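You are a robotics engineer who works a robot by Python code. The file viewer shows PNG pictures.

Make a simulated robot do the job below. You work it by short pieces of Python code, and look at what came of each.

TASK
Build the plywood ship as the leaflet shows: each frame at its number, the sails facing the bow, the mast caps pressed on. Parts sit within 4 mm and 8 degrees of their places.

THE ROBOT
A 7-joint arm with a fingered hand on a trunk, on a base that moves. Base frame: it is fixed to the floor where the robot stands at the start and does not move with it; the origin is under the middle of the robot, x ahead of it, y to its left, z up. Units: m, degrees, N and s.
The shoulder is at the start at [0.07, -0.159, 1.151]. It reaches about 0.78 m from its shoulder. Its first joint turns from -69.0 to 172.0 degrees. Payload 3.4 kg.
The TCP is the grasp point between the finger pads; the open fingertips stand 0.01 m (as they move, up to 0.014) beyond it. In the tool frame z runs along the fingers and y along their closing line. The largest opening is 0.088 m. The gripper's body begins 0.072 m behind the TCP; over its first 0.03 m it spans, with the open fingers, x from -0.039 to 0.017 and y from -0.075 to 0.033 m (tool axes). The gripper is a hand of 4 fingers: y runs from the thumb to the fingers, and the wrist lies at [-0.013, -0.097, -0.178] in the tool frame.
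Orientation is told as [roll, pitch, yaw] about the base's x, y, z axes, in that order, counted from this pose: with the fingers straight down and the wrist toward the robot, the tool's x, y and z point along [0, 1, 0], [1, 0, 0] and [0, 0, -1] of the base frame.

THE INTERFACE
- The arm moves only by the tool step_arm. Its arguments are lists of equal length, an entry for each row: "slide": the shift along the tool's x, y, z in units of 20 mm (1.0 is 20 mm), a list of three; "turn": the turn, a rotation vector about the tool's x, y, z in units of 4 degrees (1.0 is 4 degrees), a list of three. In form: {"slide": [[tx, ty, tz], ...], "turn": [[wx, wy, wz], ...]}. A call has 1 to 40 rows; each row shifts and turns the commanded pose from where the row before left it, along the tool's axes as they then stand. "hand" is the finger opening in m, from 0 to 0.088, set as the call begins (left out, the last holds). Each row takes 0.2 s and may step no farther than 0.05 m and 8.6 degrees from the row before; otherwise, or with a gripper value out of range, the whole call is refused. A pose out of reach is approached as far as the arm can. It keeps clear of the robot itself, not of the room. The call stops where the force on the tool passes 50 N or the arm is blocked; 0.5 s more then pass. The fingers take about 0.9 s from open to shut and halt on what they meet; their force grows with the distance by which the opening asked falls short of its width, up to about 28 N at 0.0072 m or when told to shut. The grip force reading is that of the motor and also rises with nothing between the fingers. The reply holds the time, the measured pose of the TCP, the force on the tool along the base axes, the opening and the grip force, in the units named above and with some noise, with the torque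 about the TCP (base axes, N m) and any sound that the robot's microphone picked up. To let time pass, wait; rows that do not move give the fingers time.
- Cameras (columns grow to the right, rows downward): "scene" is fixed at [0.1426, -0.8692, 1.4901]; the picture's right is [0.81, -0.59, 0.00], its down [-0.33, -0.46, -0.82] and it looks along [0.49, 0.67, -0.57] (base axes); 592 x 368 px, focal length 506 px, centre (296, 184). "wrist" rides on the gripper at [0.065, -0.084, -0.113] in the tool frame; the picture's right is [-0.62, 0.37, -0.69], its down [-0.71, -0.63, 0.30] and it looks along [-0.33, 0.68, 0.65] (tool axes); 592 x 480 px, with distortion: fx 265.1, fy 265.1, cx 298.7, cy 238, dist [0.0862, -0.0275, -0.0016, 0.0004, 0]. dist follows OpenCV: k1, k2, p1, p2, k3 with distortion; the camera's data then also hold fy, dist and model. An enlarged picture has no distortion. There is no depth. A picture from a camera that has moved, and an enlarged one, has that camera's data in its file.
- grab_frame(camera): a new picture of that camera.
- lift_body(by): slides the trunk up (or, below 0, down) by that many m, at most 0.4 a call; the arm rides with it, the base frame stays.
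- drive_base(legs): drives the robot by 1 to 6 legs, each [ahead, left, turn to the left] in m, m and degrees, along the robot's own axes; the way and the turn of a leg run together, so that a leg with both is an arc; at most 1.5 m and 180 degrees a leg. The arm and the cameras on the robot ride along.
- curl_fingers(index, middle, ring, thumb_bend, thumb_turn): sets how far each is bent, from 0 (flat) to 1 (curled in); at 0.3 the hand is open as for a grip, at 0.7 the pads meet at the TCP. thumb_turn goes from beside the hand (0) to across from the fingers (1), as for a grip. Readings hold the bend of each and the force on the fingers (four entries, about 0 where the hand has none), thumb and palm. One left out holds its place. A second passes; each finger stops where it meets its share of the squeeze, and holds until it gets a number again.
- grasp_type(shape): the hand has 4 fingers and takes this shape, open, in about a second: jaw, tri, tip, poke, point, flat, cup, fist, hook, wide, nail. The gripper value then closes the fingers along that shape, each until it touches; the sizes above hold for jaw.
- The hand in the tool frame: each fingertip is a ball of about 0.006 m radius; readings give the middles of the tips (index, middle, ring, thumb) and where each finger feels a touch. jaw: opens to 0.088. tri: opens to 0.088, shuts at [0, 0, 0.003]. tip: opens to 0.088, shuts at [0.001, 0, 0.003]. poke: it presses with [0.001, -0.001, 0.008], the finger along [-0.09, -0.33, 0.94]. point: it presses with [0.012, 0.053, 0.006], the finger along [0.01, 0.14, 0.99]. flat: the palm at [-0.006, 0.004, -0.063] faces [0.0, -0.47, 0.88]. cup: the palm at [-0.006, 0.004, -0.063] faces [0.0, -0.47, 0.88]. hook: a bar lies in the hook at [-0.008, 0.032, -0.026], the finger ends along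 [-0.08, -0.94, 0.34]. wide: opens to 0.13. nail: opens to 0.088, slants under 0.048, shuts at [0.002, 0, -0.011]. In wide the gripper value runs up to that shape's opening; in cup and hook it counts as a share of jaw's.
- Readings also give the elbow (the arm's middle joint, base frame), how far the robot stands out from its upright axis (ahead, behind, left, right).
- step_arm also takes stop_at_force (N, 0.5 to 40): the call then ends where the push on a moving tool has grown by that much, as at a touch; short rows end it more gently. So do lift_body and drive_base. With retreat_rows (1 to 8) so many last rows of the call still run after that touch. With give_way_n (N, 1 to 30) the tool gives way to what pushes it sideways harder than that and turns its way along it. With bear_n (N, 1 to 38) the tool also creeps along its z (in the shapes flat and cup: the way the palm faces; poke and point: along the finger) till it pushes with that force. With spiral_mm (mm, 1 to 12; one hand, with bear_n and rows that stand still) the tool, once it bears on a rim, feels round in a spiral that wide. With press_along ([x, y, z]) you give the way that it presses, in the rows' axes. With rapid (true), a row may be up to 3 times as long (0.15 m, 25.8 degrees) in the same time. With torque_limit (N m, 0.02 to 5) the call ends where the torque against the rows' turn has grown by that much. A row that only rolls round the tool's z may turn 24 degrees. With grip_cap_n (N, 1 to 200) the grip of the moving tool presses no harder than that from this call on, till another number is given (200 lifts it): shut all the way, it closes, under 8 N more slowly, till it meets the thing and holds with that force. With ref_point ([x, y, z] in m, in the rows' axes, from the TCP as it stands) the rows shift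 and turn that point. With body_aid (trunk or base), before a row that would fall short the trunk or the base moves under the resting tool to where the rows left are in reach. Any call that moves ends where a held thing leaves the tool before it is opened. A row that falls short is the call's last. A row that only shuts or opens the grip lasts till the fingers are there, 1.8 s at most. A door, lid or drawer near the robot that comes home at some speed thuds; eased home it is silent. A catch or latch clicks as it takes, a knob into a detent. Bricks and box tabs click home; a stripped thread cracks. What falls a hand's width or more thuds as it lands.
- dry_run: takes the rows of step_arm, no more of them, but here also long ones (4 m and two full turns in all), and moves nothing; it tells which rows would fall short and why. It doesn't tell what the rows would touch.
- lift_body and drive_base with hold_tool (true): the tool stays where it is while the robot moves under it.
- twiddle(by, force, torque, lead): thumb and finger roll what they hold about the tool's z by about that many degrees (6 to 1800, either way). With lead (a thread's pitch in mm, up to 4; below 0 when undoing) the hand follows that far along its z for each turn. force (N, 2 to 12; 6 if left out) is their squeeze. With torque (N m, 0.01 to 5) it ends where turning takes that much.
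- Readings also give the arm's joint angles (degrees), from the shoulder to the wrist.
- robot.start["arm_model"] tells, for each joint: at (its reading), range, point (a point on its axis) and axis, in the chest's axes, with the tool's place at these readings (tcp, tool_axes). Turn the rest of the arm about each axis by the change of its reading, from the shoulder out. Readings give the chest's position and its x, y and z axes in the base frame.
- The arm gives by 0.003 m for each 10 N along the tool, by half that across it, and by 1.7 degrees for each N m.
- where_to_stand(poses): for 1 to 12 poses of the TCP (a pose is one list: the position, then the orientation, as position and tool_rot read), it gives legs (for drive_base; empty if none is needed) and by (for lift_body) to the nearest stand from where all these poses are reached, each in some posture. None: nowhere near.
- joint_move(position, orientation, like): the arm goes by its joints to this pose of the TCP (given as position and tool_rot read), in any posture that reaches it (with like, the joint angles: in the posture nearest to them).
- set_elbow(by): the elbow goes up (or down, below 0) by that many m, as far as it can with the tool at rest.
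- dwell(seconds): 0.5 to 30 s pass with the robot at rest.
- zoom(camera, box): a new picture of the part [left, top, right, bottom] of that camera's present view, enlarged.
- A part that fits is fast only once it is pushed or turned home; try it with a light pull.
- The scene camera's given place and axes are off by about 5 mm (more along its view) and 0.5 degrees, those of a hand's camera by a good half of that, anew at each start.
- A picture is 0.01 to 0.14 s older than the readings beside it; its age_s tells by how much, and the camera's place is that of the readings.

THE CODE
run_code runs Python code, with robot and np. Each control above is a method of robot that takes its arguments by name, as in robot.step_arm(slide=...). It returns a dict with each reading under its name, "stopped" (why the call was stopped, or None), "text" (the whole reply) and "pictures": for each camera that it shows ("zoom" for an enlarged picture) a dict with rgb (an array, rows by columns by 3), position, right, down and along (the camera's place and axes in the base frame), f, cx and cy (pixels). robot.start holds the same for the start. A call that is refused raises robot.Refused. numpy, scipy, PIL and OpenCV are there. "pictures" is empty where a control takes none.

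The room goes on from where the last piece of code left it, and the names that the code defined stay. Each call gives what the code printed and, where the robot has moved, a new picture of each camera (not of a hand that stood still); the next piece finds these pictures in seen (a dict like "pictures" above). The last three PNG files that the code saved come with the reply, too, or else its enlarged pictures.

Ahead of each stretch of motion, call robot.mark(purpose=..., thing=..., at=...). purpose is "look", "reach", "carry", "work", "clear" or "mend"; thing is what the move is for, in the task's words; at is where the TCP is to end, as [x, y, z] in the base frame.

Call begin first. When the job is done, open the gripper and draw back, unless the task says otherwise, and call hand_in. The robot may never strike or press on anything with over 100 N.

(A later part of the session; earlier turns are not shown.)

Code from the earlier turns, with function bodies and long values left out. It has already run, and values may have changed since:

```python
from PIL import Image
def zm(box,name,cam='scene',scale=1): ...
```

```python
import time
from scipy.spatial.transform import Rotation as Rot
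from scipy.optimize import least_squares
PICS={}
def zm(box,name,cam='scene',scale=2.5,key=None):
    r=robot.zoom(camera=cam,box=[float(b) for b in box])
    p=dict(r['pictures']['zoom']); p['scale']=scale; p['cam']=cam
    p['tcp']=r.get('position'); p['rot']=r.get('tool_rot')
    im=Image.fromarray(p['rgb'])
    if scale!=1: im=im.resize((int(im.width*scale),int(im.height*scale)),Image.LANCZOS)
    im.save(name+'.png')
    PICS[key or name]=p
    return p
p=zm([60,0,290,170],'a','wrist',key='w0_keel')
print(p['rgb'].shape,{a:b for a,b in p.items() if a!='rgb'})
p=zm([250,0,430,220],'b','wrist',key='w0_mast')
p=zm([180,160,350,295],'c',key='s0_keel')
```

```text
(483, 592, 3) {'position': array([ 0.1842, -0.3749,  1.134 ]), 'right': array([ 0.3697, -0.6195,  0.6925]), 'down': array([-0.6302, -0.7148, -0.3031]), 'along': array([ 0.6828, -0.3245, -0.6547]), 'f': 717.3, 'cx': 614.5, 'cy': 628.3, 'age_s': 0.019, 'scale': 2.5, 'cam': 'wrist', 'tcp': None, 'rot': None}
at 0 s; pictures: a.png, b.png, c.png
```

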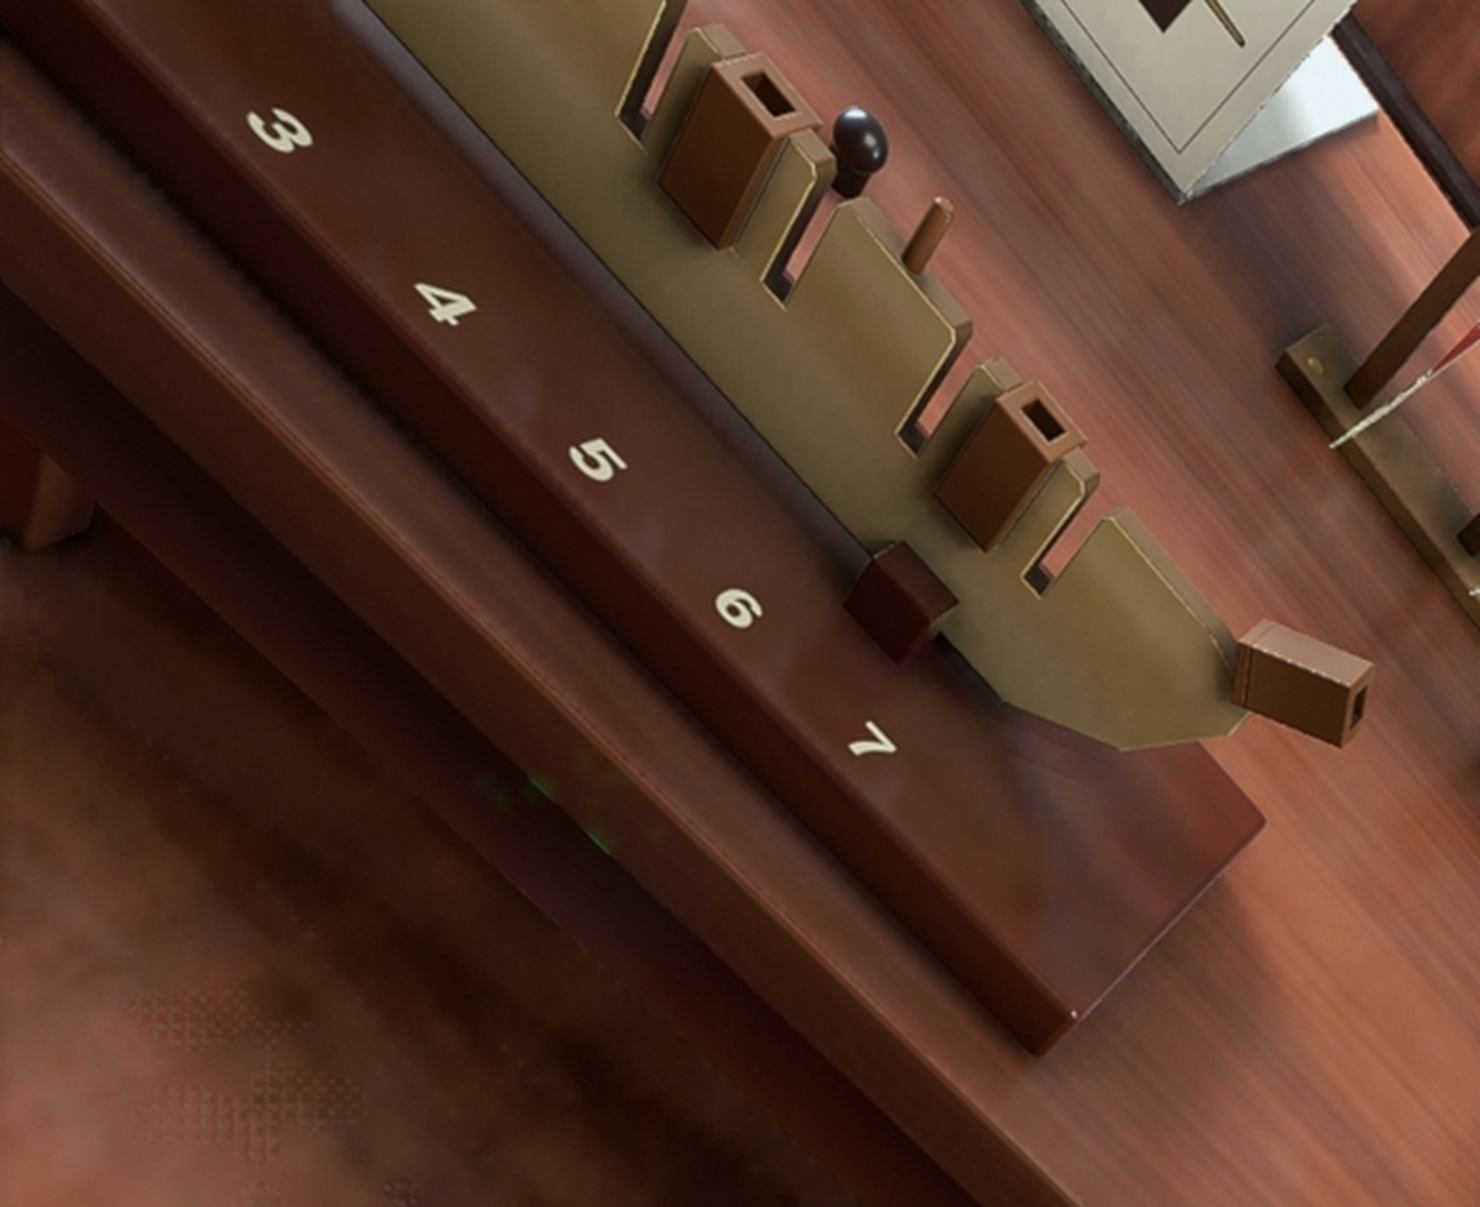

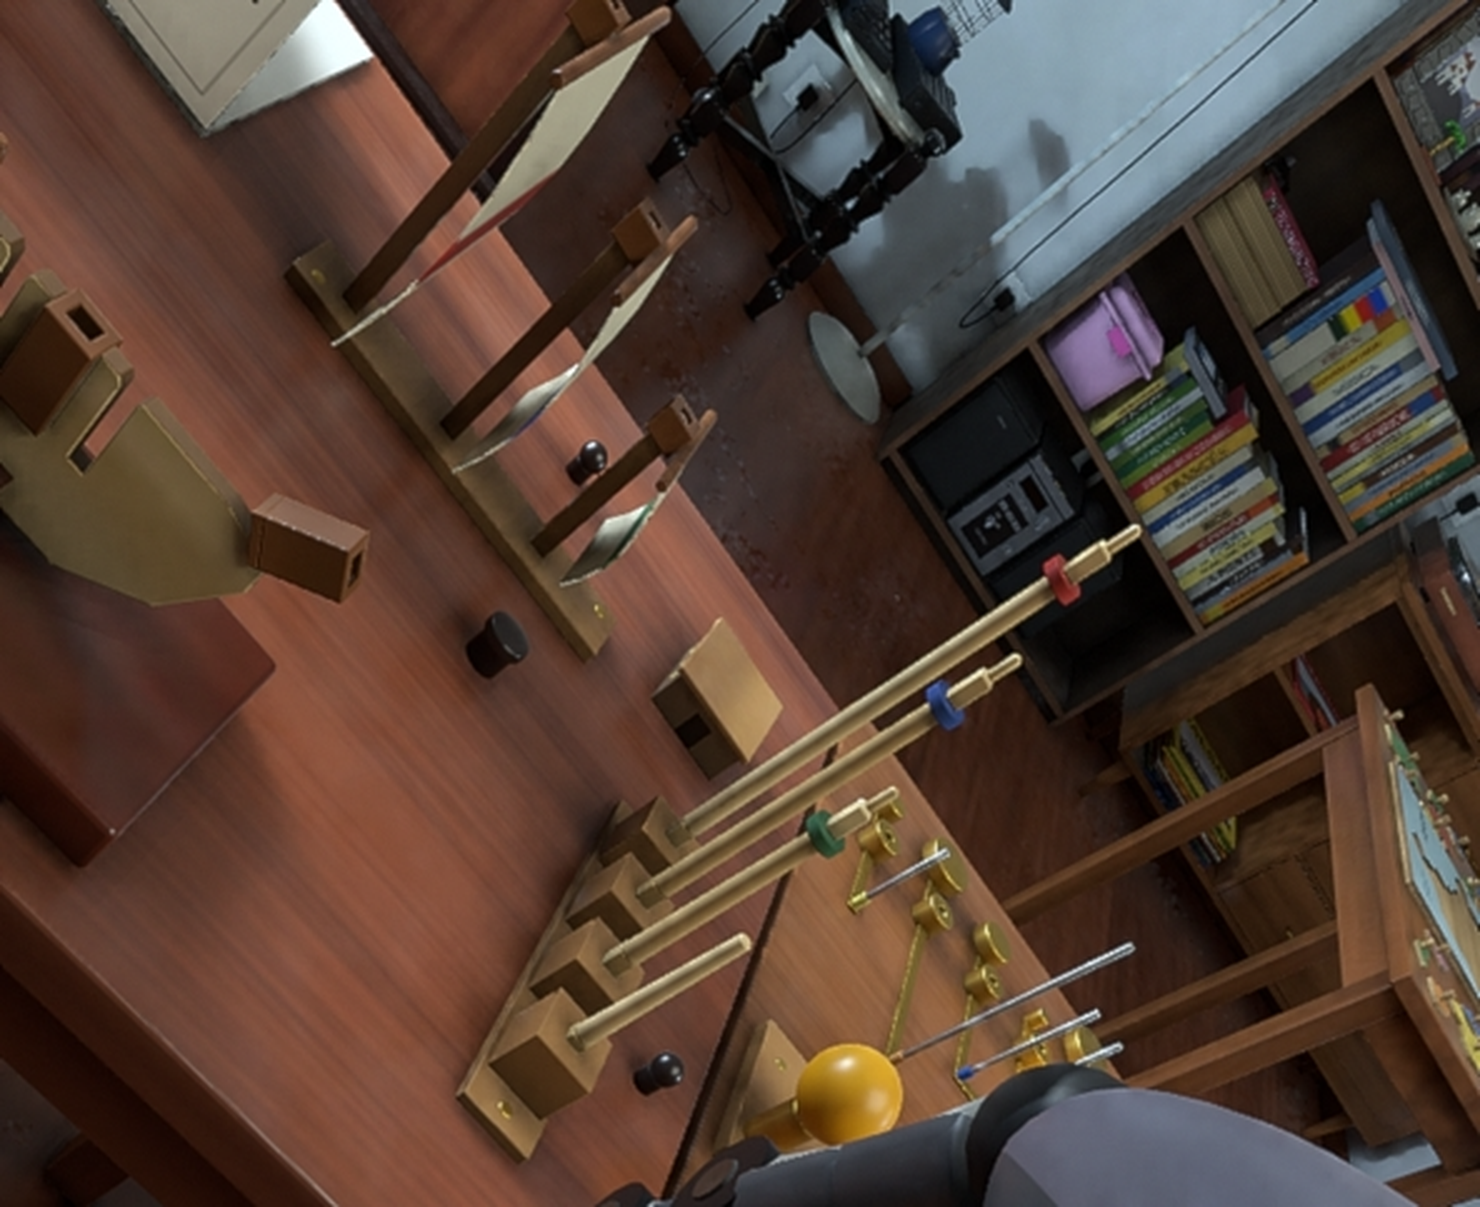

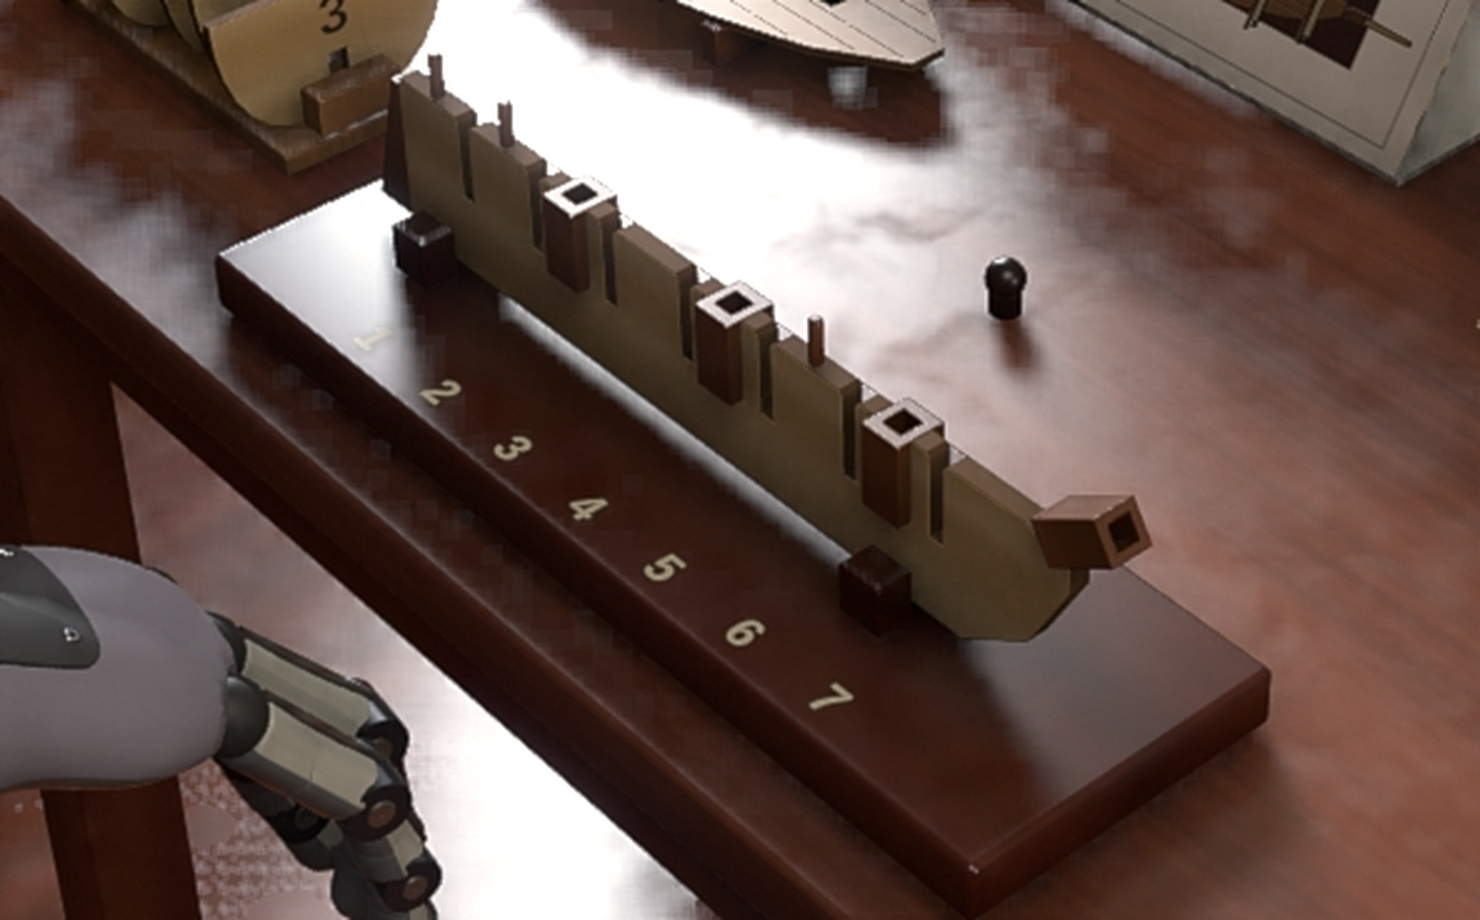

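```python
def ray(p,uv):
    s=p.get('scale',1)
    u,v=uv[0]/s,uv[1]/s
    d=p['along']+p['right']*(u-p['cx'])/p['f']+p['down']*(v-p['cy'])/p['f']
    return np.array(p['position']),d/np.linalg.norm(d)
def proj(p,X):
    d=np.array(X)-p['position']; s=p.get('scale',1)
    z=d@p['along']
    return np.stack([(p['cx']+p['f']*(d@p['right'])/z)*s,(p['cy']+p['f']*(d@p['down'])/z)*s],-1)
def tri(*obs):
    A=np.zeros((3,3));b=np.zeros(3);rs=[]
    for k,uv in obs:
        o,d=ray(PICS[k] if isinstance(k,str) else k,uv); M=np.eye(3)-np.outer(d,d);A+=M;b+=M@o;rs.append((o,M))
    X=np.linalg.solve(A,b)
    return X,[round(1000*np.linalg.norm(M@(X-o)),2) for o,M in rs]
def onz(k,uv,z):
    o,d=ray(PICS[k] if isinstance(k,str) else k,uv); return o+d*(z-o[2])/d[2]
np.set_printoptions(precision=4,suppress=True,linewidth=160)
zm([340,215,520,345],'t',key='s0_mast'); zm([350,125,510,250],'t',key='s0_sail'); zm([135,120,233,185],'t',key='s0_rack'); zm([210,115,308,176],'t',key='s0_deck');zm([420,175,518,260],'t',key='s0_cabin')
import os; os.remove('t.png')
pts={'n3':((512,447),(280,131)),'n4':((588,508),(445,303)),'n5':((664,568),(597,461)),'n6':((745,632),(738,608)),'n7':((830,697),(872,740)),
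'basecorner':((973,869),(1074,1014)),'basecorner2':((1270,672),(1266,821)),'sock2':((734,301),(769,94)),'sock3':((903,420),(1043,419)),'peg3':((816,318),(943,203)),'bows':((1124,530),(1358,708)),'cap1':((1005,275),(860,138))}
for n,(a,b) in pts.items(): print(n,*tri(('s0_keel',a),('w0_keel',b)))
pts={'screw':((454,791),(505,1108)),'bowsprit_top':((572,437),(744,941)),'greentop':((732,176),(895,791)),'cap3':((845,718),(666,1068)),'capstan':((614,186),(510,636)),'roofL':((1031,147),(653,695)),'roofF':((1176,51),(720,619)),'roofR':((1336,146),(782,706)),'roofN':((1190,243),(749,762)),'screw2':((889,114),(600,611))}
for n,(a,b) in pts.items(): print(n,*tri(('s0_mast',a),('w0_mast',b)))
```

```text
n3 [ 0.515  -0.131   0.8185] [np.float64(3.02), np.float64(3.02)]
n4 [ 0.5201 -0.1668  0.8166] [np.float64(2.65), np.float64(2.65)]
n5 [ 0.5239 -0.2033  0.8166] [np.float64(2.75), np.float64(2.75)]
n6 [ 0.5283 -0.2396  0.8158] [np.float64(2.73), np.float64(2.73)]
n7 [ 0.5329 -0.2759  0.8161] [np.float64(2.4), np.float64(2.4)]
basecorner [ 0.5287 -0.3489  0.8118] [np.float64(2.39), np.float64(2.39)]
basecorner2 [ 0.6414 -0.3388  0.8126] [np.float64(2.96), np.float64(2.96)]
sock2 [ 0.5676 -0.1791  0.8797] [np.float64(3.39), np.float64(3.39)]
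sock3 [ 0.5759 -0.2524  0.8788] [np.float64(3.23), np.float64(3.23)]
peg3 [ 0.5726 -0.2148  0.8935] [np.float64(3.02), np.float64(3.02)]
bows [ 0.5855 -0.3391  0.8933] [np.float64(3.47), np.float64(3.47)]
cap1 [ 0.6994 -0.137   0.8061] [np.float64(3.78), np.float64(3.78)]
screw [ 0.6086 -0.5011  0.7951] [np.float64(2.87), np.float64(2.87)]
bowsprit_top [ 0.6342 -0.4988  0.8968] [np.float64(3.18), np.float64(3.18)]
greentop [ 0.6832 -0.494   0.9466] [np.float64(3.65), np.float64(3.65)]
cap3 [ 0.6964 -0.5458  0.8026] [np.float64(3.23), np.float64(3.23)]
capstan [ 0.7906 -0.3809  0.8085] [np.float64(3.89), np.float64(3.89)]
roofL [ 0.9028 -0.4414  0.7984] [np.float64(11.58), np.float64(11.58)]
roofF [ 0.967  -0.4413  0.8127] [np.float64(4.57), np.float64(4.57)]
roofR [ 0.9682 -0.4948  0.8131] [np.float64(3.65), np.float64(3.65)]
roofN [ 0.897  -0.4966  0.8143] [np.float64(3.94), np.float64(3.94)]
screw2 [ 0.8907 -0.3995  0.7988] [np.float64(3.76), np.float64(3.76)]
at 0 s; pictures: 020_zoom.png, 021_zoom.png, 022_zoom.png
```

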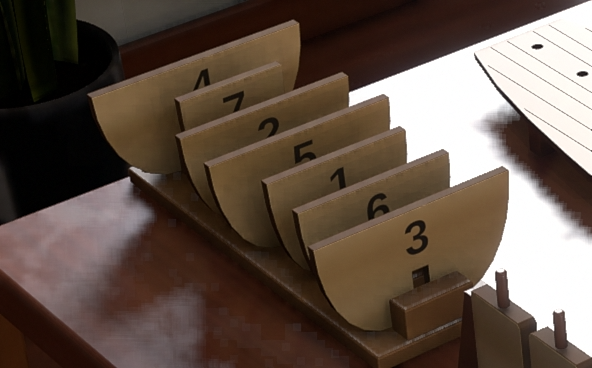

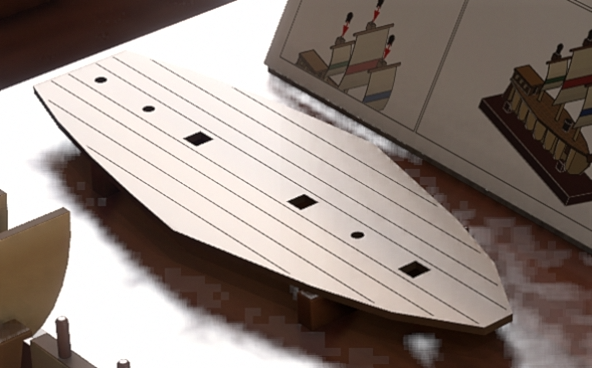

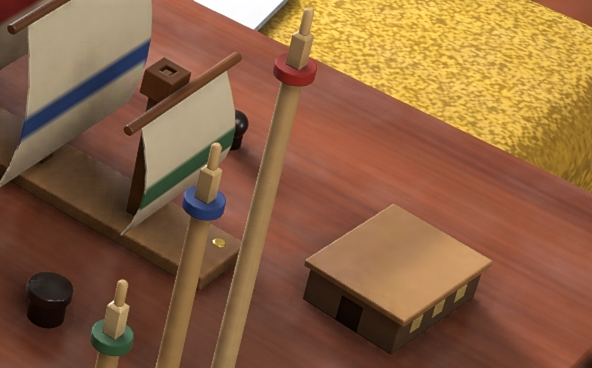

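```python
S=robot.start['pictures']['scene']; PICS['s0']=dict(S)
for uv in [(125,163),(352,368),(563,234),(425,368),(258,108)]: print('table',uv,onz('s0',uv,0.79))
# rack: base corners
for uv in [(325,445),(945,895)]: print('rackbase',onz('s0_rack',uv,0.795))
# frame 3 : bottom ~ (930,828) on z .798
print(onz('s0_rack',(1015,850),0.798),onz('s0_rack',(980,822),0.798))
for z in (0.85,0.855,0.86):
  print(z)
  for n,a,b in [(4,(224,238),(742,53)),(7,(442,249),(696,158)),(2,(445,340),(864,184)),(5,(516,410),(966,240)),(1,(660,454),(1007,320)),(6,(737,526),(1114,378)),(3,(778,620),(1264,421))]:
    A=onz('s0_rack',a,z);B=onz('s0_rack',b,z);print(n,(A+B)/2,round(np.linalg.norm(A-B),4),round(np.degrees(np.arctan2(*(B-A)[1::-1])),1))
for uv in [(252,200),(371,272),(496,346),(756,504),(893,588),(1036,673),(435,575),(935,360),(85,216),(315,127),(1212,823),(1280,787)]: print('deck',onz('s0_deck',uv,0.815))
for uv in [(435,57),(505,103),(580,192),(734,301),(816,318),(903,420)]: print('keel',onz('s0_keel',uv,0.879),onz('s0_keel',uv,0.8935))
for n,a,b in [('redtop',(1047,384),(1136,529)),('bluetop',(891,613),(1018,659)),('gblock',(806,487),(684,410)),('bblock',(646,303),(652,214)),('cap2',(925,576),(592,456)),('byardL',(544,415),(617,300)),('byardR',(797,265),(692,222)),('ryardL',(350,256),(558,77)),('ryardR',(671,85),(665,14))]:
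    print(n,*tri(('s0_sail',a),('w0_mast',b)))
for uv in [(290,28),(413,68),(361,187),(252,126)]: print('leaf',onz('s0',uv,0.79),onz('s0',uv,1.0))
```

```text
table (125, 163) [0.4389 0.2899 0.79  ]
table (352, 368) [ 0.5081 -0.5199  0.79  ]
table (563, 234) [ 1.0902 -0.5367  0.79  ]
table (425, 368) [ 0.6022 -0.5886  0.79  ]
table (258, 108) [0.8912 0.3579 0.79  ]
rackbase [0.5219 0.2911 0.795 ]
rackbase [0.5473 0.087  0.795 ]
[0.5616 0.0881 0.798 ] [0.5608 0.0994 0.798 ]
0.85
4 [0.5606 0.2843 0.85  ] 0.1085 5.3
7 [0.5632 0.2542 0.85  ] 0.0525 4.7
2 [0.5669 0.2249 0.85  ] 0.0866 5.3
5 [0.5696 0.1948 0.85  ] 0.0921 5.0
1 [0.5728 0.1653 0.85  ] 0.0706 5.0
6 [0.5758 0.1357 0.85  ] 0.076 4.8
3 [0.5789 0.1056 0.85  ] 0.098 5.4
0.855
4 [0.5573 0.2753 0.855 ] 0.1076 5.3
7 [0.5599 0.2454 0.855 ] 0.0521 4.7
2 [0.5636 0.2164 0.855 ] 0.0859 5.3
5 [0.5663 0.1865 0.855 ] 0.0914 5.0
1 [0.5694 0.1572 0.855 ] 0.07 5.0
6 [0.5724 0.1278 0.855 ] 0.0754 4.8
3 [0.5755 0.098  0.855 ] 0.0972 5.4
0.86
4 [0.5541 0.2663 0.86  ] 0.1068 5.3
7 [0.5566 0.2366 0.86  ] 0.0517 4.7
2 [0.5603 0.2078 0.86  ] 0.0852 5.3
5 [0.5629 0.1782 0.86  ] 0.0907 5.0
1 [0.5661 0.1491 0.86  ] 0.0695 5.0
6 [0.569 0.12  0.86 ] 0.0748 4.8
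3 [0.5721 0.0904 0.86  ] 0.0965 5.4
deck [0.7247 0.2579 0.815 ]
deck [0.7285 0.221  0.815 ]
deck [0.7327 0.184  0.815 ]
deck [0.7402 0.1096 0.815 ]
deck [0.7439 0.0721 0.815 ]
deck [0.748  0.0351 0.815 ]
deck [0.6829 0.1219 0.815 ]
deck [0.7936 0.1333 0.815 ]
deck [0.6966 0.2707 0.815 ]
deck [0.7487 0.2762 0.815 ]
deck [ 0.745  -0.0199  0.815 ]
deck [ 0.7603 -0.0176  0.815 ]
keel [ 0.5646 -0.0044  0.879 ] [ 0.5546 -0.0249  0.8935]
keel [ 0.5694 -0.0416  0.879 ] [ 0.5593 -0.0612  0.8935]
keel [ 0.5631 -0.0985  0.879 ] [ 0.5531 -0.1167  0.8935]
keel [ 0.5708 -0.1734  0.879 ] [ 0.5607 -0.19    0.8935]
keel [ 0.5857 -0.1946  0.879 ] [ 0.5752 -0.2106  0.8935]
keel [ 0.5787 -0.2484  0.879 ] [ 0.5684 -0.2631  0.8935]
redtop [ 0.7814 -0.4841  1.0248] [np.float64(3.87), np.float64(3.87)]
bluetop [ 0.7322 -0.4893  0.9859] [np.float64(3.84), np.float64(3.84)]
gblock [ 0.8798 -0.3589  0.884 ] [np.float64(3.35), np.float64(3.35)]
bblock [ 0.8748 -0.2982  0.9158] [np.float64(3.31), np.float64(3.31)]
cap2 [ 0.9705 -0.3443  0.8031] [np.float64(4.24), np.float64(4.24)]
byardL [ 0.8163 -0.316   0.9092] [np.float64(4.34), np.float64(4.34)]
byardR [ 0.9332 -0.3046  0.9095] [np.float64(4.0), np.float64(4.0)]
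ryardL [ 0.7964 -0.2565  0.9389] [np.float64(3.72), np.float64(3.72)]
ryardR [ 0.9415 -0.243   0.9389] [np.float64(4.07), np.float64(4.07)]
leaf [1.4343 0.9461 0.79  ] [1.0469 0.4016 1.    ]
leaf [1.5265 0.302  0.79  ] [ 1.1114 -0.0493  1.    ]
leaf [ 0.8603 -0.1522  0.79  ] [ 0.645  -0.3673  1.    ]
leaf [0.813  0.2681 0.79  ] [ 0.6119 -0.0731  1.    ]
at 0 s; pictures: none, as the robot has not moved
```

```python
R0=np.array([[0,1,0],[1,0,0],[0,0,-1.]]).T
def Rof(rpy): return Rot.from_euler('xyz',rpy,degrees=True).as_matrix()@R0
def rpyof(R): return Rot.from_matrix(R@R0.T).as_euler('xyz',degrees=True)
AM=robot.start['arm_model']
q0=np.array(AM['at']); QR=np.array(AM['range'])
def fk(q,chest=np.array([0.0001,-0.0018,1.1501]),Rc=np.eye(3),all=False):
    T=np.eye(4);P=[]
    for i in range(7):
        a=np.array(AM['axis'][i]);a/=np.linalg.norm(a);p=np.array(AM['point'][i])
        P.append(chest+Rc@(T[:3,:3]@p+T[:3,3]))
        R=Rot.from_rotvec(a*np.radians(q[i]-q0[i])).as_matrix()
        M=np.eye(4);M[:3,:3]=R;M[:3,3]=p-R@p;T=T@M
    pos=chest+Rc@(T[:3,:3]@np.array(AM['tcp'])+T[:3,3]); R=Rc@T[:3,:3]@np.array(AM['tool_axes']).T
    return (pos,R,np.array(P)) if all else (pos,R)
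print(fk(q0,all=True))
poses={'rack4':[0.557,0.275,0.85,0,0,96],'rack3':[0.575,0.098,0.85,0,0,96],'slot1':[0.555,-0.05,0.88,0,0,96],'slot7':[0.58,-0.27,0.88,0,0,96],'deck':[0.738,0.13,0.815,0,0,6],'deckon':[0.565,-0.16,0.885,0,0,6],'cabin':[0.932,-0.469,0.805,0,0,6],'cap2':[0.97,-0.344,0.803,0,0,6],'red':[0.781,-0.484,1.05,0,0,6],'redon':[0.568,-0.178,1.12,0,0,6],'rsail':[0.869,-0.237,0.94,0,0,6],'cap3':[0.696,-0.546,0.803,0,0,6]}
print(robot.where_to_stand(poses=list(poses.values()))['text'])
for n,p in poses.items(): print(n,robot.where_to_stand(poses=[p])['text'])
```

```text
(array([ 0.2695, -0.4374,  1.0226]), array([[ 0.0004,  1.    , -0.0005],
       [ 1.    , -0.0004, -0.0019],
       [-0.0019, -0.0005, -1.    ]]), array([[ 0.0702, -0.0922,  1.1505],
       [ 0.0702, -0.1589,  1.1506],
       [ 0.0927, -0.1756,  1.2297],
       [ 0.1519, -0.2415,  1.4066],
       [ 0.1654, -0.3218,  1.3526],
       [ 0.1727, -0.4496,  1.2005],
       [ 0.2057, -0.4497,  1.1566]]))
legs: None
by: None
rack4 legs: [[0.15, 0.075, 0.0]]
by: 0.0
rack3 legs: [[0.15, 0.0, 0.0]]
by: 0.0
slot1 legs: [[0.075, 0.0, 0.0]]
by: 0.0
slot7 legs: [[0.15, 0.0, 0.0]]
by: 0.0
deck legs: [[0.225, 0.075, 0.0]]
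by: 0.0
deckon legs: []
by: 0.0
cabin legs: [[0.375, -0.225, 0.0]]
by: 0.0
cap2 legs: [[0.375, -0.075, 0.0]]
by: -0.1
red legs: [[0.225, -0.15, 0.0]]
by: 0.0
redon legs: []
by: 0.0
rsail legs: [[0.3, 0.0, 0.0]]
by: 0.0
cap3 legs: [[0.225, -0.15, 0.0]]
by: 0.0
at 0 s; pictures: scene, wrist
```

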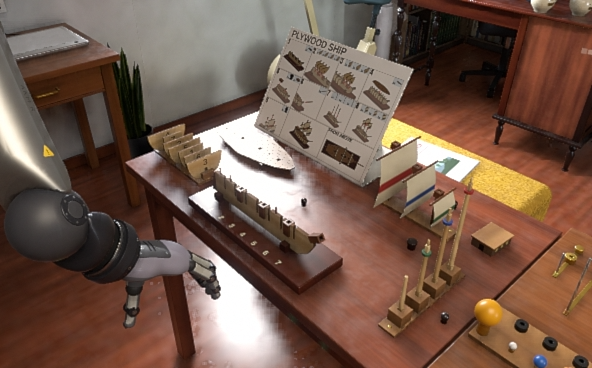

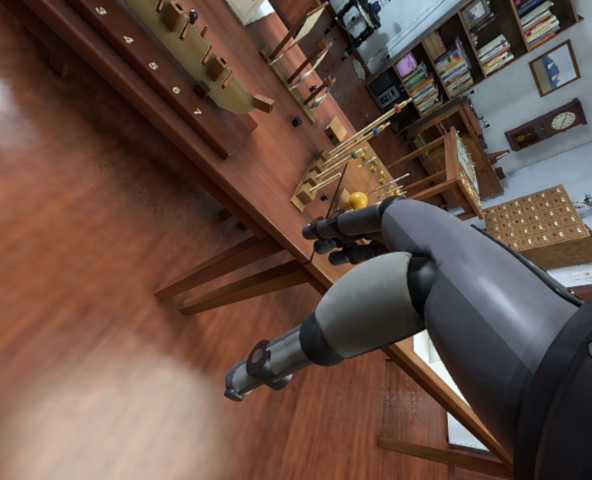

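```python
for i in range(3):
    r=robot.grab_frame(camera='wrist'); print(r['text'],{k:v for k,v in r.items() if k not in('pictures','text')},{a:b for a,b in r['pictures']['wrist'].items() if a in('position','right','along')})
print({a:b for a,b in seen['wrist'].items() if a in('position','right','along')})
p=zm([270,72,300,100],'a',key='l5')
p=zm([150,0,250,110],'b','wrist',key='w0_slots')
p=zm([205,160,270,215],'c',key='s0_keelA')
```

```text
taken {'stopped': None, 'taken': ''} {'position': array([ 0.1842, -0.3749,  1.134 ]), 'right': array([ 0.3697, -0.6195,  0.6925]), 'along': array([ 0.6828, -0.3245, -0.6547])}
taken {'stopped': None, 'taken': ''} {'position': array([ 0.1842, -0.3749,  1.134 ]), 'right': array([ 0.3697, -0.6195,  0.6925]), 'along': array([ 0.6828, -0.3245, -0.6547])}
taken {'stopped': None, 'taken': ''} {'position': array([ 0.1842, -0.3749,  1.134 ]), 'right': array([ 0.3697, -0.6195,  0.6925]), 'along': array([ 0.6828, -0.3245, -0.6547])}
{'position': array([ 0.1842, -0.3749,  1.134 ]), 'right': array([ 0.3697, -0.6195,  0.6925]), 'along': array([ 0.6828, -0.3245, -0.6547])}
at 0 s; pictures: a.png, b.png, c.png
```

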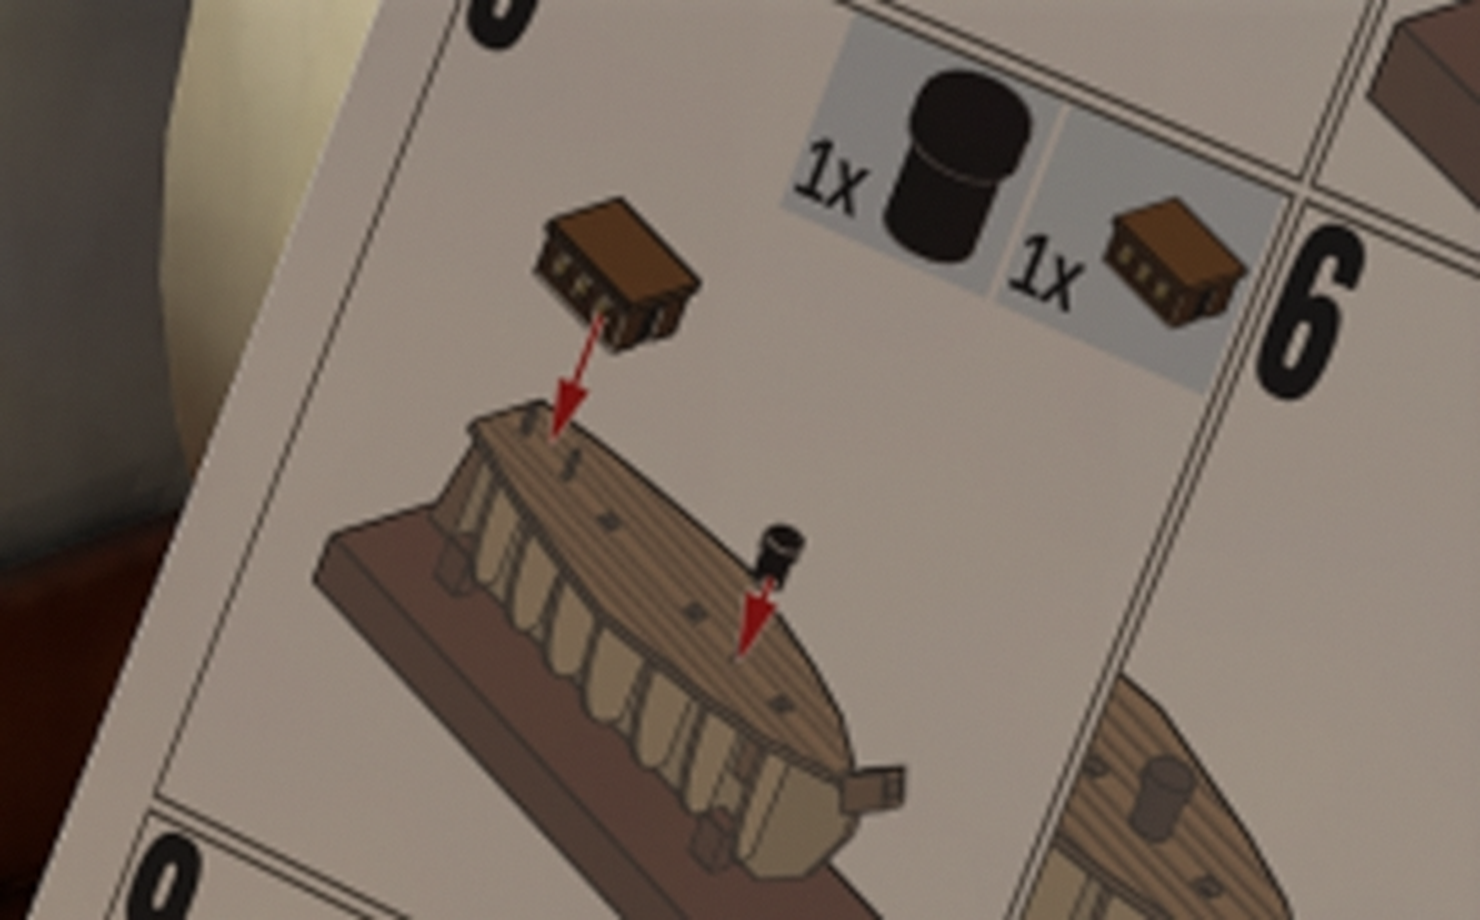

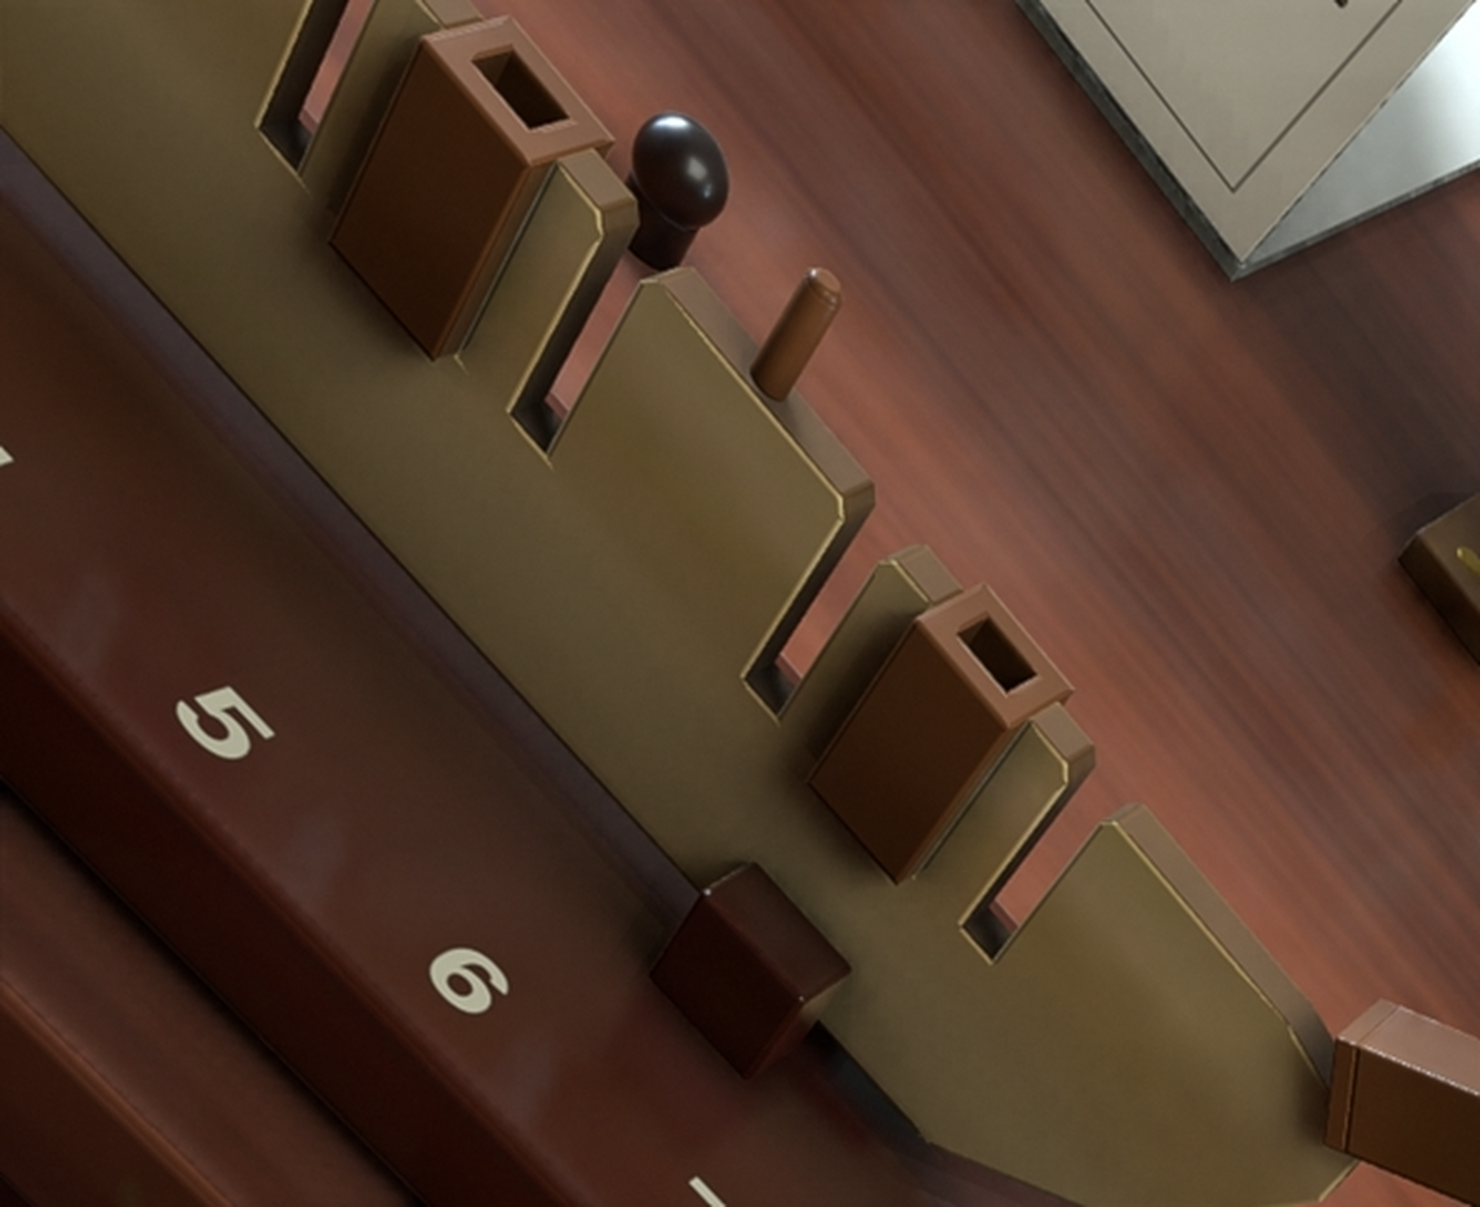

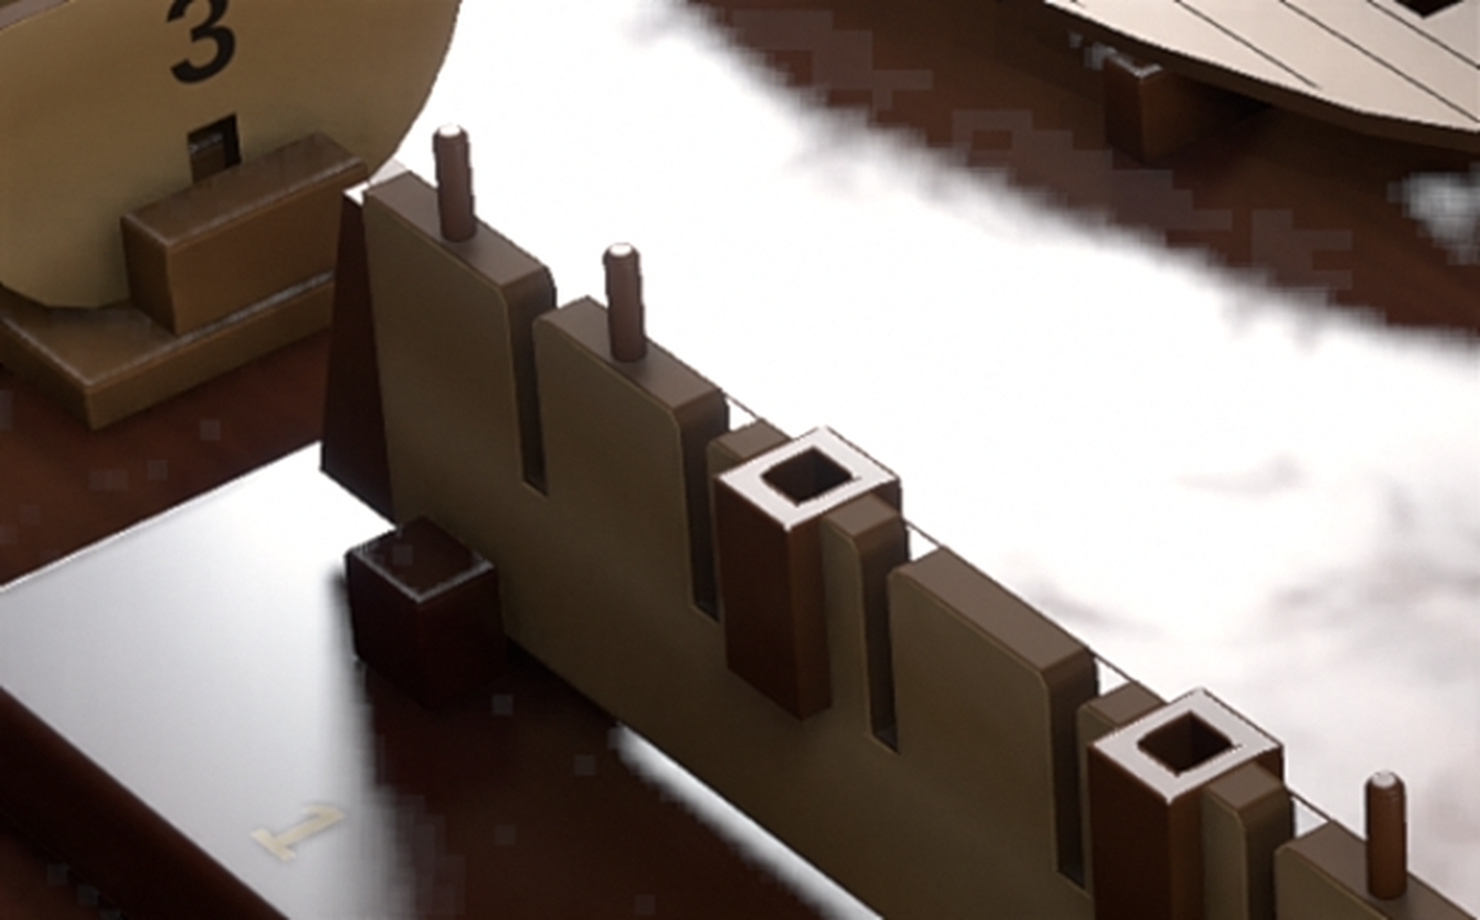

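```python
def onplane(k,uv,P,n):
    o,d=ray(PICS[k] if isinstance(k,str) else k,uv); return o+d*((np.array(P)-o)@n)/(d@n)
def Rz(a): return Rot.from_euler('z',a,degrees=True).as_matrix()
k='w0_slots'
zt=0.879
s2=np.array([onz(k,u,zt) for u in [(474,62),(513,50),(570,118),(533,129)]]); s3=np.array([onz(k,u,zt) for u in [(958,632),(991,616),(1037,676),(1008,693)]])
print(s2,s2.mean(0),s3.mean(0)); d=s3.mean(0)-s2.mean(0); psi=np.degrees(np.arctan2(d[0],-d[1])); print(psi,np.linalg.norm(d))
O=s2.mean(0); K=Rz(psi)
def kc(X): return (K.T@(X-O))*1000
print([kc(x) for x in s2]); print([kc(onz(k,u,zt)) for u in [(421,38),(511,15),(613,141),(530,166)]])
print('keel top',[kc(onz(k,u,zt)) for u in [(660,279),(692,267),(840,495),(874,484),(1112,820),(1142,805)]])
P=O-K[:,0]*0.004
for u in [(258,126),(300,173),(510,412),(548,456),(601,232),(642,284),(744,680),(779,719),(961,926),(991,961),(929,1141),(10,140)]: print(u,kc(onplane(k,u,P,K[:,0])))
print('peg',[kc(onplane(k,u,O,K[:,0])) for u in [(824,283),(771,385),(804,285),(843,300)]])
# frame 3 in rack
k='s0_rack'; P=onz(k,(787,626),0.855); n=Rz(5.4)[:,1]
for u in [(787,626),(1271,426),(1030,680),(1071,662),(1033,716),(930,828),(976,820),(851,785),(1240,650)]: print(u,Rz(5.4).T@(onplane(k,u,P,n)-P)*1000)
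print(Rz(5.4).T@(onz(k,(771,616),0.855)-P)*1000,Rz(5.4).T@(onz(k,(1257,416),0.855)-P)*1000)
```

```text
[[ 0.5593 -0.179   0.879 ]
 [ 0.5671 -0.1781  0.879 ]
 [ 0.5679 -0.1863  0.879 ]
 [ 0.5604 -0.187   0.879 ]] [ 0.5637 -0.1826  0.879 ] [ 0.5708 -0.2555  0.879 ]
5.5384134631719455 0.07330094634441714
[array([-4.0422,  3.9941,  0.    ]), array([3.8694, 4.1642, 0.    ]), array([ 3.8482, -4.0711,  0.    ]), array([-3.6754, -4.0872,  0.    ])]
[array([-9.1615,  7.6275,  0.    ]), array([8.368 , 7.6744, 0.    ]), array([ 7.7938, -7.5995,  0.    ]), array([-9.1421, -7.5623,  0.    ])]
keel top [array([ -3.6621, -22.5646,   0.    ]), array([  3.3139, -22.527 ,   0.    ]), array([ -4.1264, -50.3665,   0.    ]), array([  3.2444, -50.8638,   0.    ]), array([ -4.6723, -95.3785,   0.    ]), array([  2.9128, -95.8846,   0.    ])]
(258, 126) [ -4.      21.2455 -28.8494]
(300, 173) [ -4.      15.3434 -28.786 ]
(510, 412) [ -4.     -15.4741 -28.8574]
(548, 456) [ -4.     -21.3025 -28.9466]
(601, 232) [ -4.     -15.0852  -1.8121]
(642, 284) [ -4.     -21.3044  -2.1456]
(744, 680) [ -4.     -52.3371 -29.1176]
(779, 719) [ -4.     -58.023  -29.0448]
(961, 926) [ -4.     -88.9065 -29.1046]
(991, 961) [ -4.     -94.2394 -29.21  ]
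(929, 1141) [  -4.     -101.9034  -57.699 ]
(10, 140) [ -4.      44.7227 -58.0945]
peg [array([ -0.    , -36.2038,  14.5905]), array([ -0.    , -36.8908,  -0.0666]), array([  0.    , -34.5425,  12.3319]), array([ -0.    , -38.7725,  15.1094])]
(787, 626) [-0.  0.  0.]
(1271, 426) [96.7609 -0.      0.3123]
(1030, 680) [ 43.9453  -0.     -29.4037]
(1071, 662) [ 52.2817   0.     -29.2816]
(1033, 716) [ 43.6753  -0.     -36.6487]
(930, 828) [ 21.2545  -0.     -49.8576]
(976, 820) [ 30.212   -0.     -52.1976]
(851, 785) [  7.5633  -0.     -34.9763]
(1240, 650) [ 86.0186   0.     -41.107 ]
[-0.3451  4.4467  0.    ] [97.159   4.8701  0.    ]
at 0 s; pictures: none, as the robot has not moved
```

```python
AX=np.array(AM['axis']);AX/=np.linalg.norm(AX,axis=1)[:,None];PT=np.array(AM['point']);TA=np.array(AM['tool_axes']).T;TC=np.array(AM['tcp'])
def rod(a,t):
    Kk=np.array([[0,-a[2],a[1]],[a[2],0,-a[0]],[-a[1],a[0],0]]);return np.eye(3)+np.sin(t)*Kk+(1-np.cos(t))*Kk@Kk
def fkc(q):
    R=np.eye(3);t=np.zeros(3);P=[];A=[]
    for i in range(7):
        P.append(R@PT[i]+t);A.append(R@AX[i])
        Ri=rod(AX[i],np.radians(q[i]-q0[i]));t=t+R@(PT[i]-Ri@PT[i]);R=R@Ri
    return R@TC+t,R@TA,np.array(P),np.array(A)
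QM=QR.mean(1);QH=(QR[:,1]-QR[:,0])/2
def ik(pos,R,base,q=None,it=150):
    # base=(x,y,heading,chestz)
    Rb=Rz(base[2]);c=np.array([base[0],base[1],base[3]]);p=Rb.T@(np.array(pos)-c);Rt=Rb.T@R
    q=np.array(q0 if q is None else q,float)
    for k in range(it):
        x,Rx,P,A=fkc(q)
        e=np.r_[p-x,0.2*Rot.from_matrix(Rt@Rx.T).as_rotvec()]
        J=np.vstack([np.cross(A,x-P).T,0.2*A.T])
        Jp=J.T@np.linalg.inv(J@J.T+1e-4*np.eye(6))
        u=(q-QM)/QH; g=-u**5*0.3*(k<it-15)
        dq=Jp@e+(np.eye(7)-np.linalg.pinv(J)@J)@g
        m=np.abs(dq).max(); 
        if m>0.2:dq*=0.2/m
        q=np.clip(q+np.degrees(dq),QR[:,0],QR[:,1])
    x,Rx,P,A=fkc(q)
    return q,np.linalg.norm(e),np.min(np.minimum(q-QR[:,0],QR[:,1]-q)),c+Rb@P[3]
for base in [(0.18,0.05,0,1.15),(0.18,0.12,0,1.15),(0.2,0.12,0,1.2)]:
    print(base)
    for n in ['rack4','rack3','slot1','slot7','deck','deckon']:
        p=poses[n];q,e,m,el=ik(p[:3],Rof(p[3:]),base);print('  ',n,q.round(0),round(e,4),round(m),el.round(2))
```

```text
(0.18, 0.05, 0, 1.15)
   rack4 [ 119.  -23.   33.   87. -131.   19.   72.] 0.0024 0 [0.48 0.02 1.25]
   rack3 [ 125.   -4.   18.  107. -117.   28.   39.] 0.0 19 [ 0.49 -0.08  1.29]
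   slot1 [ 135.    0.   -7.  118. -117.   47.   22.] 0.0 23 [ 0.47 -0.11  1.33]
   slot7 [ 115.    8.  -43.   89. -118.   82.   10.] 0.0 31 [ 0.51 -0.16  1.25]
   deck [ 91.   7.  58.  80.  53.  50. -89.] 0.0 30 [ 0.53 -0.12  1.14]
   deckon [144.  11. -15. 140. -27.  36.   2.] 0.0 4 [ 0.43 -0.17  1.35]
(0.18, 0.12, 0, 1.15)
   rack4 [ 122.  -13.   30.  100. -121.   19.   54.] 0.0 10 [0.49 0.04 1.27]
   rack3 [ 128.   -0.    7.  111. -116.   36.   30.] 0.0 23 [ 0.49 -0.03  1.3 ]
   slot1 [ 131.   -0.  -21.  115. -117.   59.   15.] 0.0 23 [ 0.48 -0.05  1.32]
   slot7 [ 109.   17.  -49.   74. -119.   90.   10.] 0.0 25 [ 0.5  -0.14  1.22]
   deck [ 99.  15.  47.  89.  51.  42. -83.] 0.0 38 [ 0.53 -0.09  1.18]
   deckon [138.   7. -31. 134. -52.  43.  25.] 0.0 10 [ 0.45 -0.08  1.34]
(0.2, 0.12, 0, 1.2)
   rack4 [ 91.  10.  56.  99. -84. -20. -15.] 0.0 33 [ 0.55 -0.06  1.19]
   rack3 [ 119.    3.    9.  111. -110.   30.   18.] 0.0 26 [ 0.53 -0.05  1.31]
   slot1 [ 124.    3.  -19.  115. -112.   53.    6.] 0.0 26 [ 0.52 -0.06  1.33]
   slot7 [ 102.   18.  -46.   75. -116.   87.    5.] 0.0 28 [ 0.53 -0.14  1.24]
   deck [ 91.  15.  48.  88.  41.  44. -77.] 0.0 38 [ 0.55 -0.09  1.19]
   deckon [129.  15. -28. 132. -43.  48.  11.] 0.0 12 [ 0.49 -0.12  1.35]
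at 0 s; pictures: none, as the robot has not moved
```

```python
LOG=[]
def rd(r,pr=True):
    global LAST
    LAST=r; LOG.append({k:v for k,v in r.items() if k!='pictures'})
    if pr:
        print('t',r.get('t'),'stop:',r.get('stopped'),'pos',r.get('position'),'rot',r.get('tool_rot'),'F',r.get('contact_force'),'M',r.get('moment'),'w',r.get('gripper_width'),'gf',r.get('grasp_force'),'q',r.get('joint angles'))
        ex={k:v for k,v in r.items() if k not in robot.start and k!='pictures'}
        if ex: print('   extra',ex)
    return r
robot.mark(purpose='reach',thing='frame 1',at=[0.569,0.157,0.851])
r=rd(robot.drive_base(legs=[[0.175,0.135,0]]))
print(r['text'])
print({a:b for a,b in r['pictures']['wrist'].items() if a!='rgb'} if r['pictures'] else None)
```

```text
t 1.8 stop: None pos [0.4434, -0.3044, 1.0226] rot [0.3, -0.2, 0.3] F [0.5, -0.5, -0.7] M [0.01, 0.0, 0.01] w 0.0874 gf 0.0 q [164.1, 11.8, -72.5, 125.5, -110.7, 50.7, 56.1]
t: 1.8
position: [0.4434, -0.3044, 1.0226]
tool_rot: [0.3, -0.2, 0.3]
contact_force: [0.5, -0.5, -0.7]
moment: [0.01, 0.0, 0.01]
gripper_width: 0.0874
grasp_force: 0.0
shape: jaw
bend: [0.3, 0.3, 0.3, 0.3, 0.97]
finger forces: [0.0, 0.1, 0.0, 0.0, 0.0, 0.0]
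fingertips: [[0.0053, 0.0489, 0.0016], [-0.0079, 0.0505, 0.0034], [-0.0225, 0.0496, 0.0004], [0.0, -0.0497, 0.0014]]
joint angles: [164.1, 11.8, -72.5, 125.5, -110.7, 50.7, 56.1]
elbow: [0.326, -0.1077, 1.4047]
trunk travel left (down, up): [-0.773, 0.067]
robot x, y, heading: [0.1748, 0.1349, 0.4]
stands out: [0.332, 0.244, 0.25, 0.506]
chest position: [0.1725, 0.133, 1.1498]
chest axes: [[1.0, 0.004, 0.0014], [-0.004, 1.0, 0.0026], [-0.0014, -0.0027, 1.0]]
None
at 2 s; pictures: scene, wrist
```

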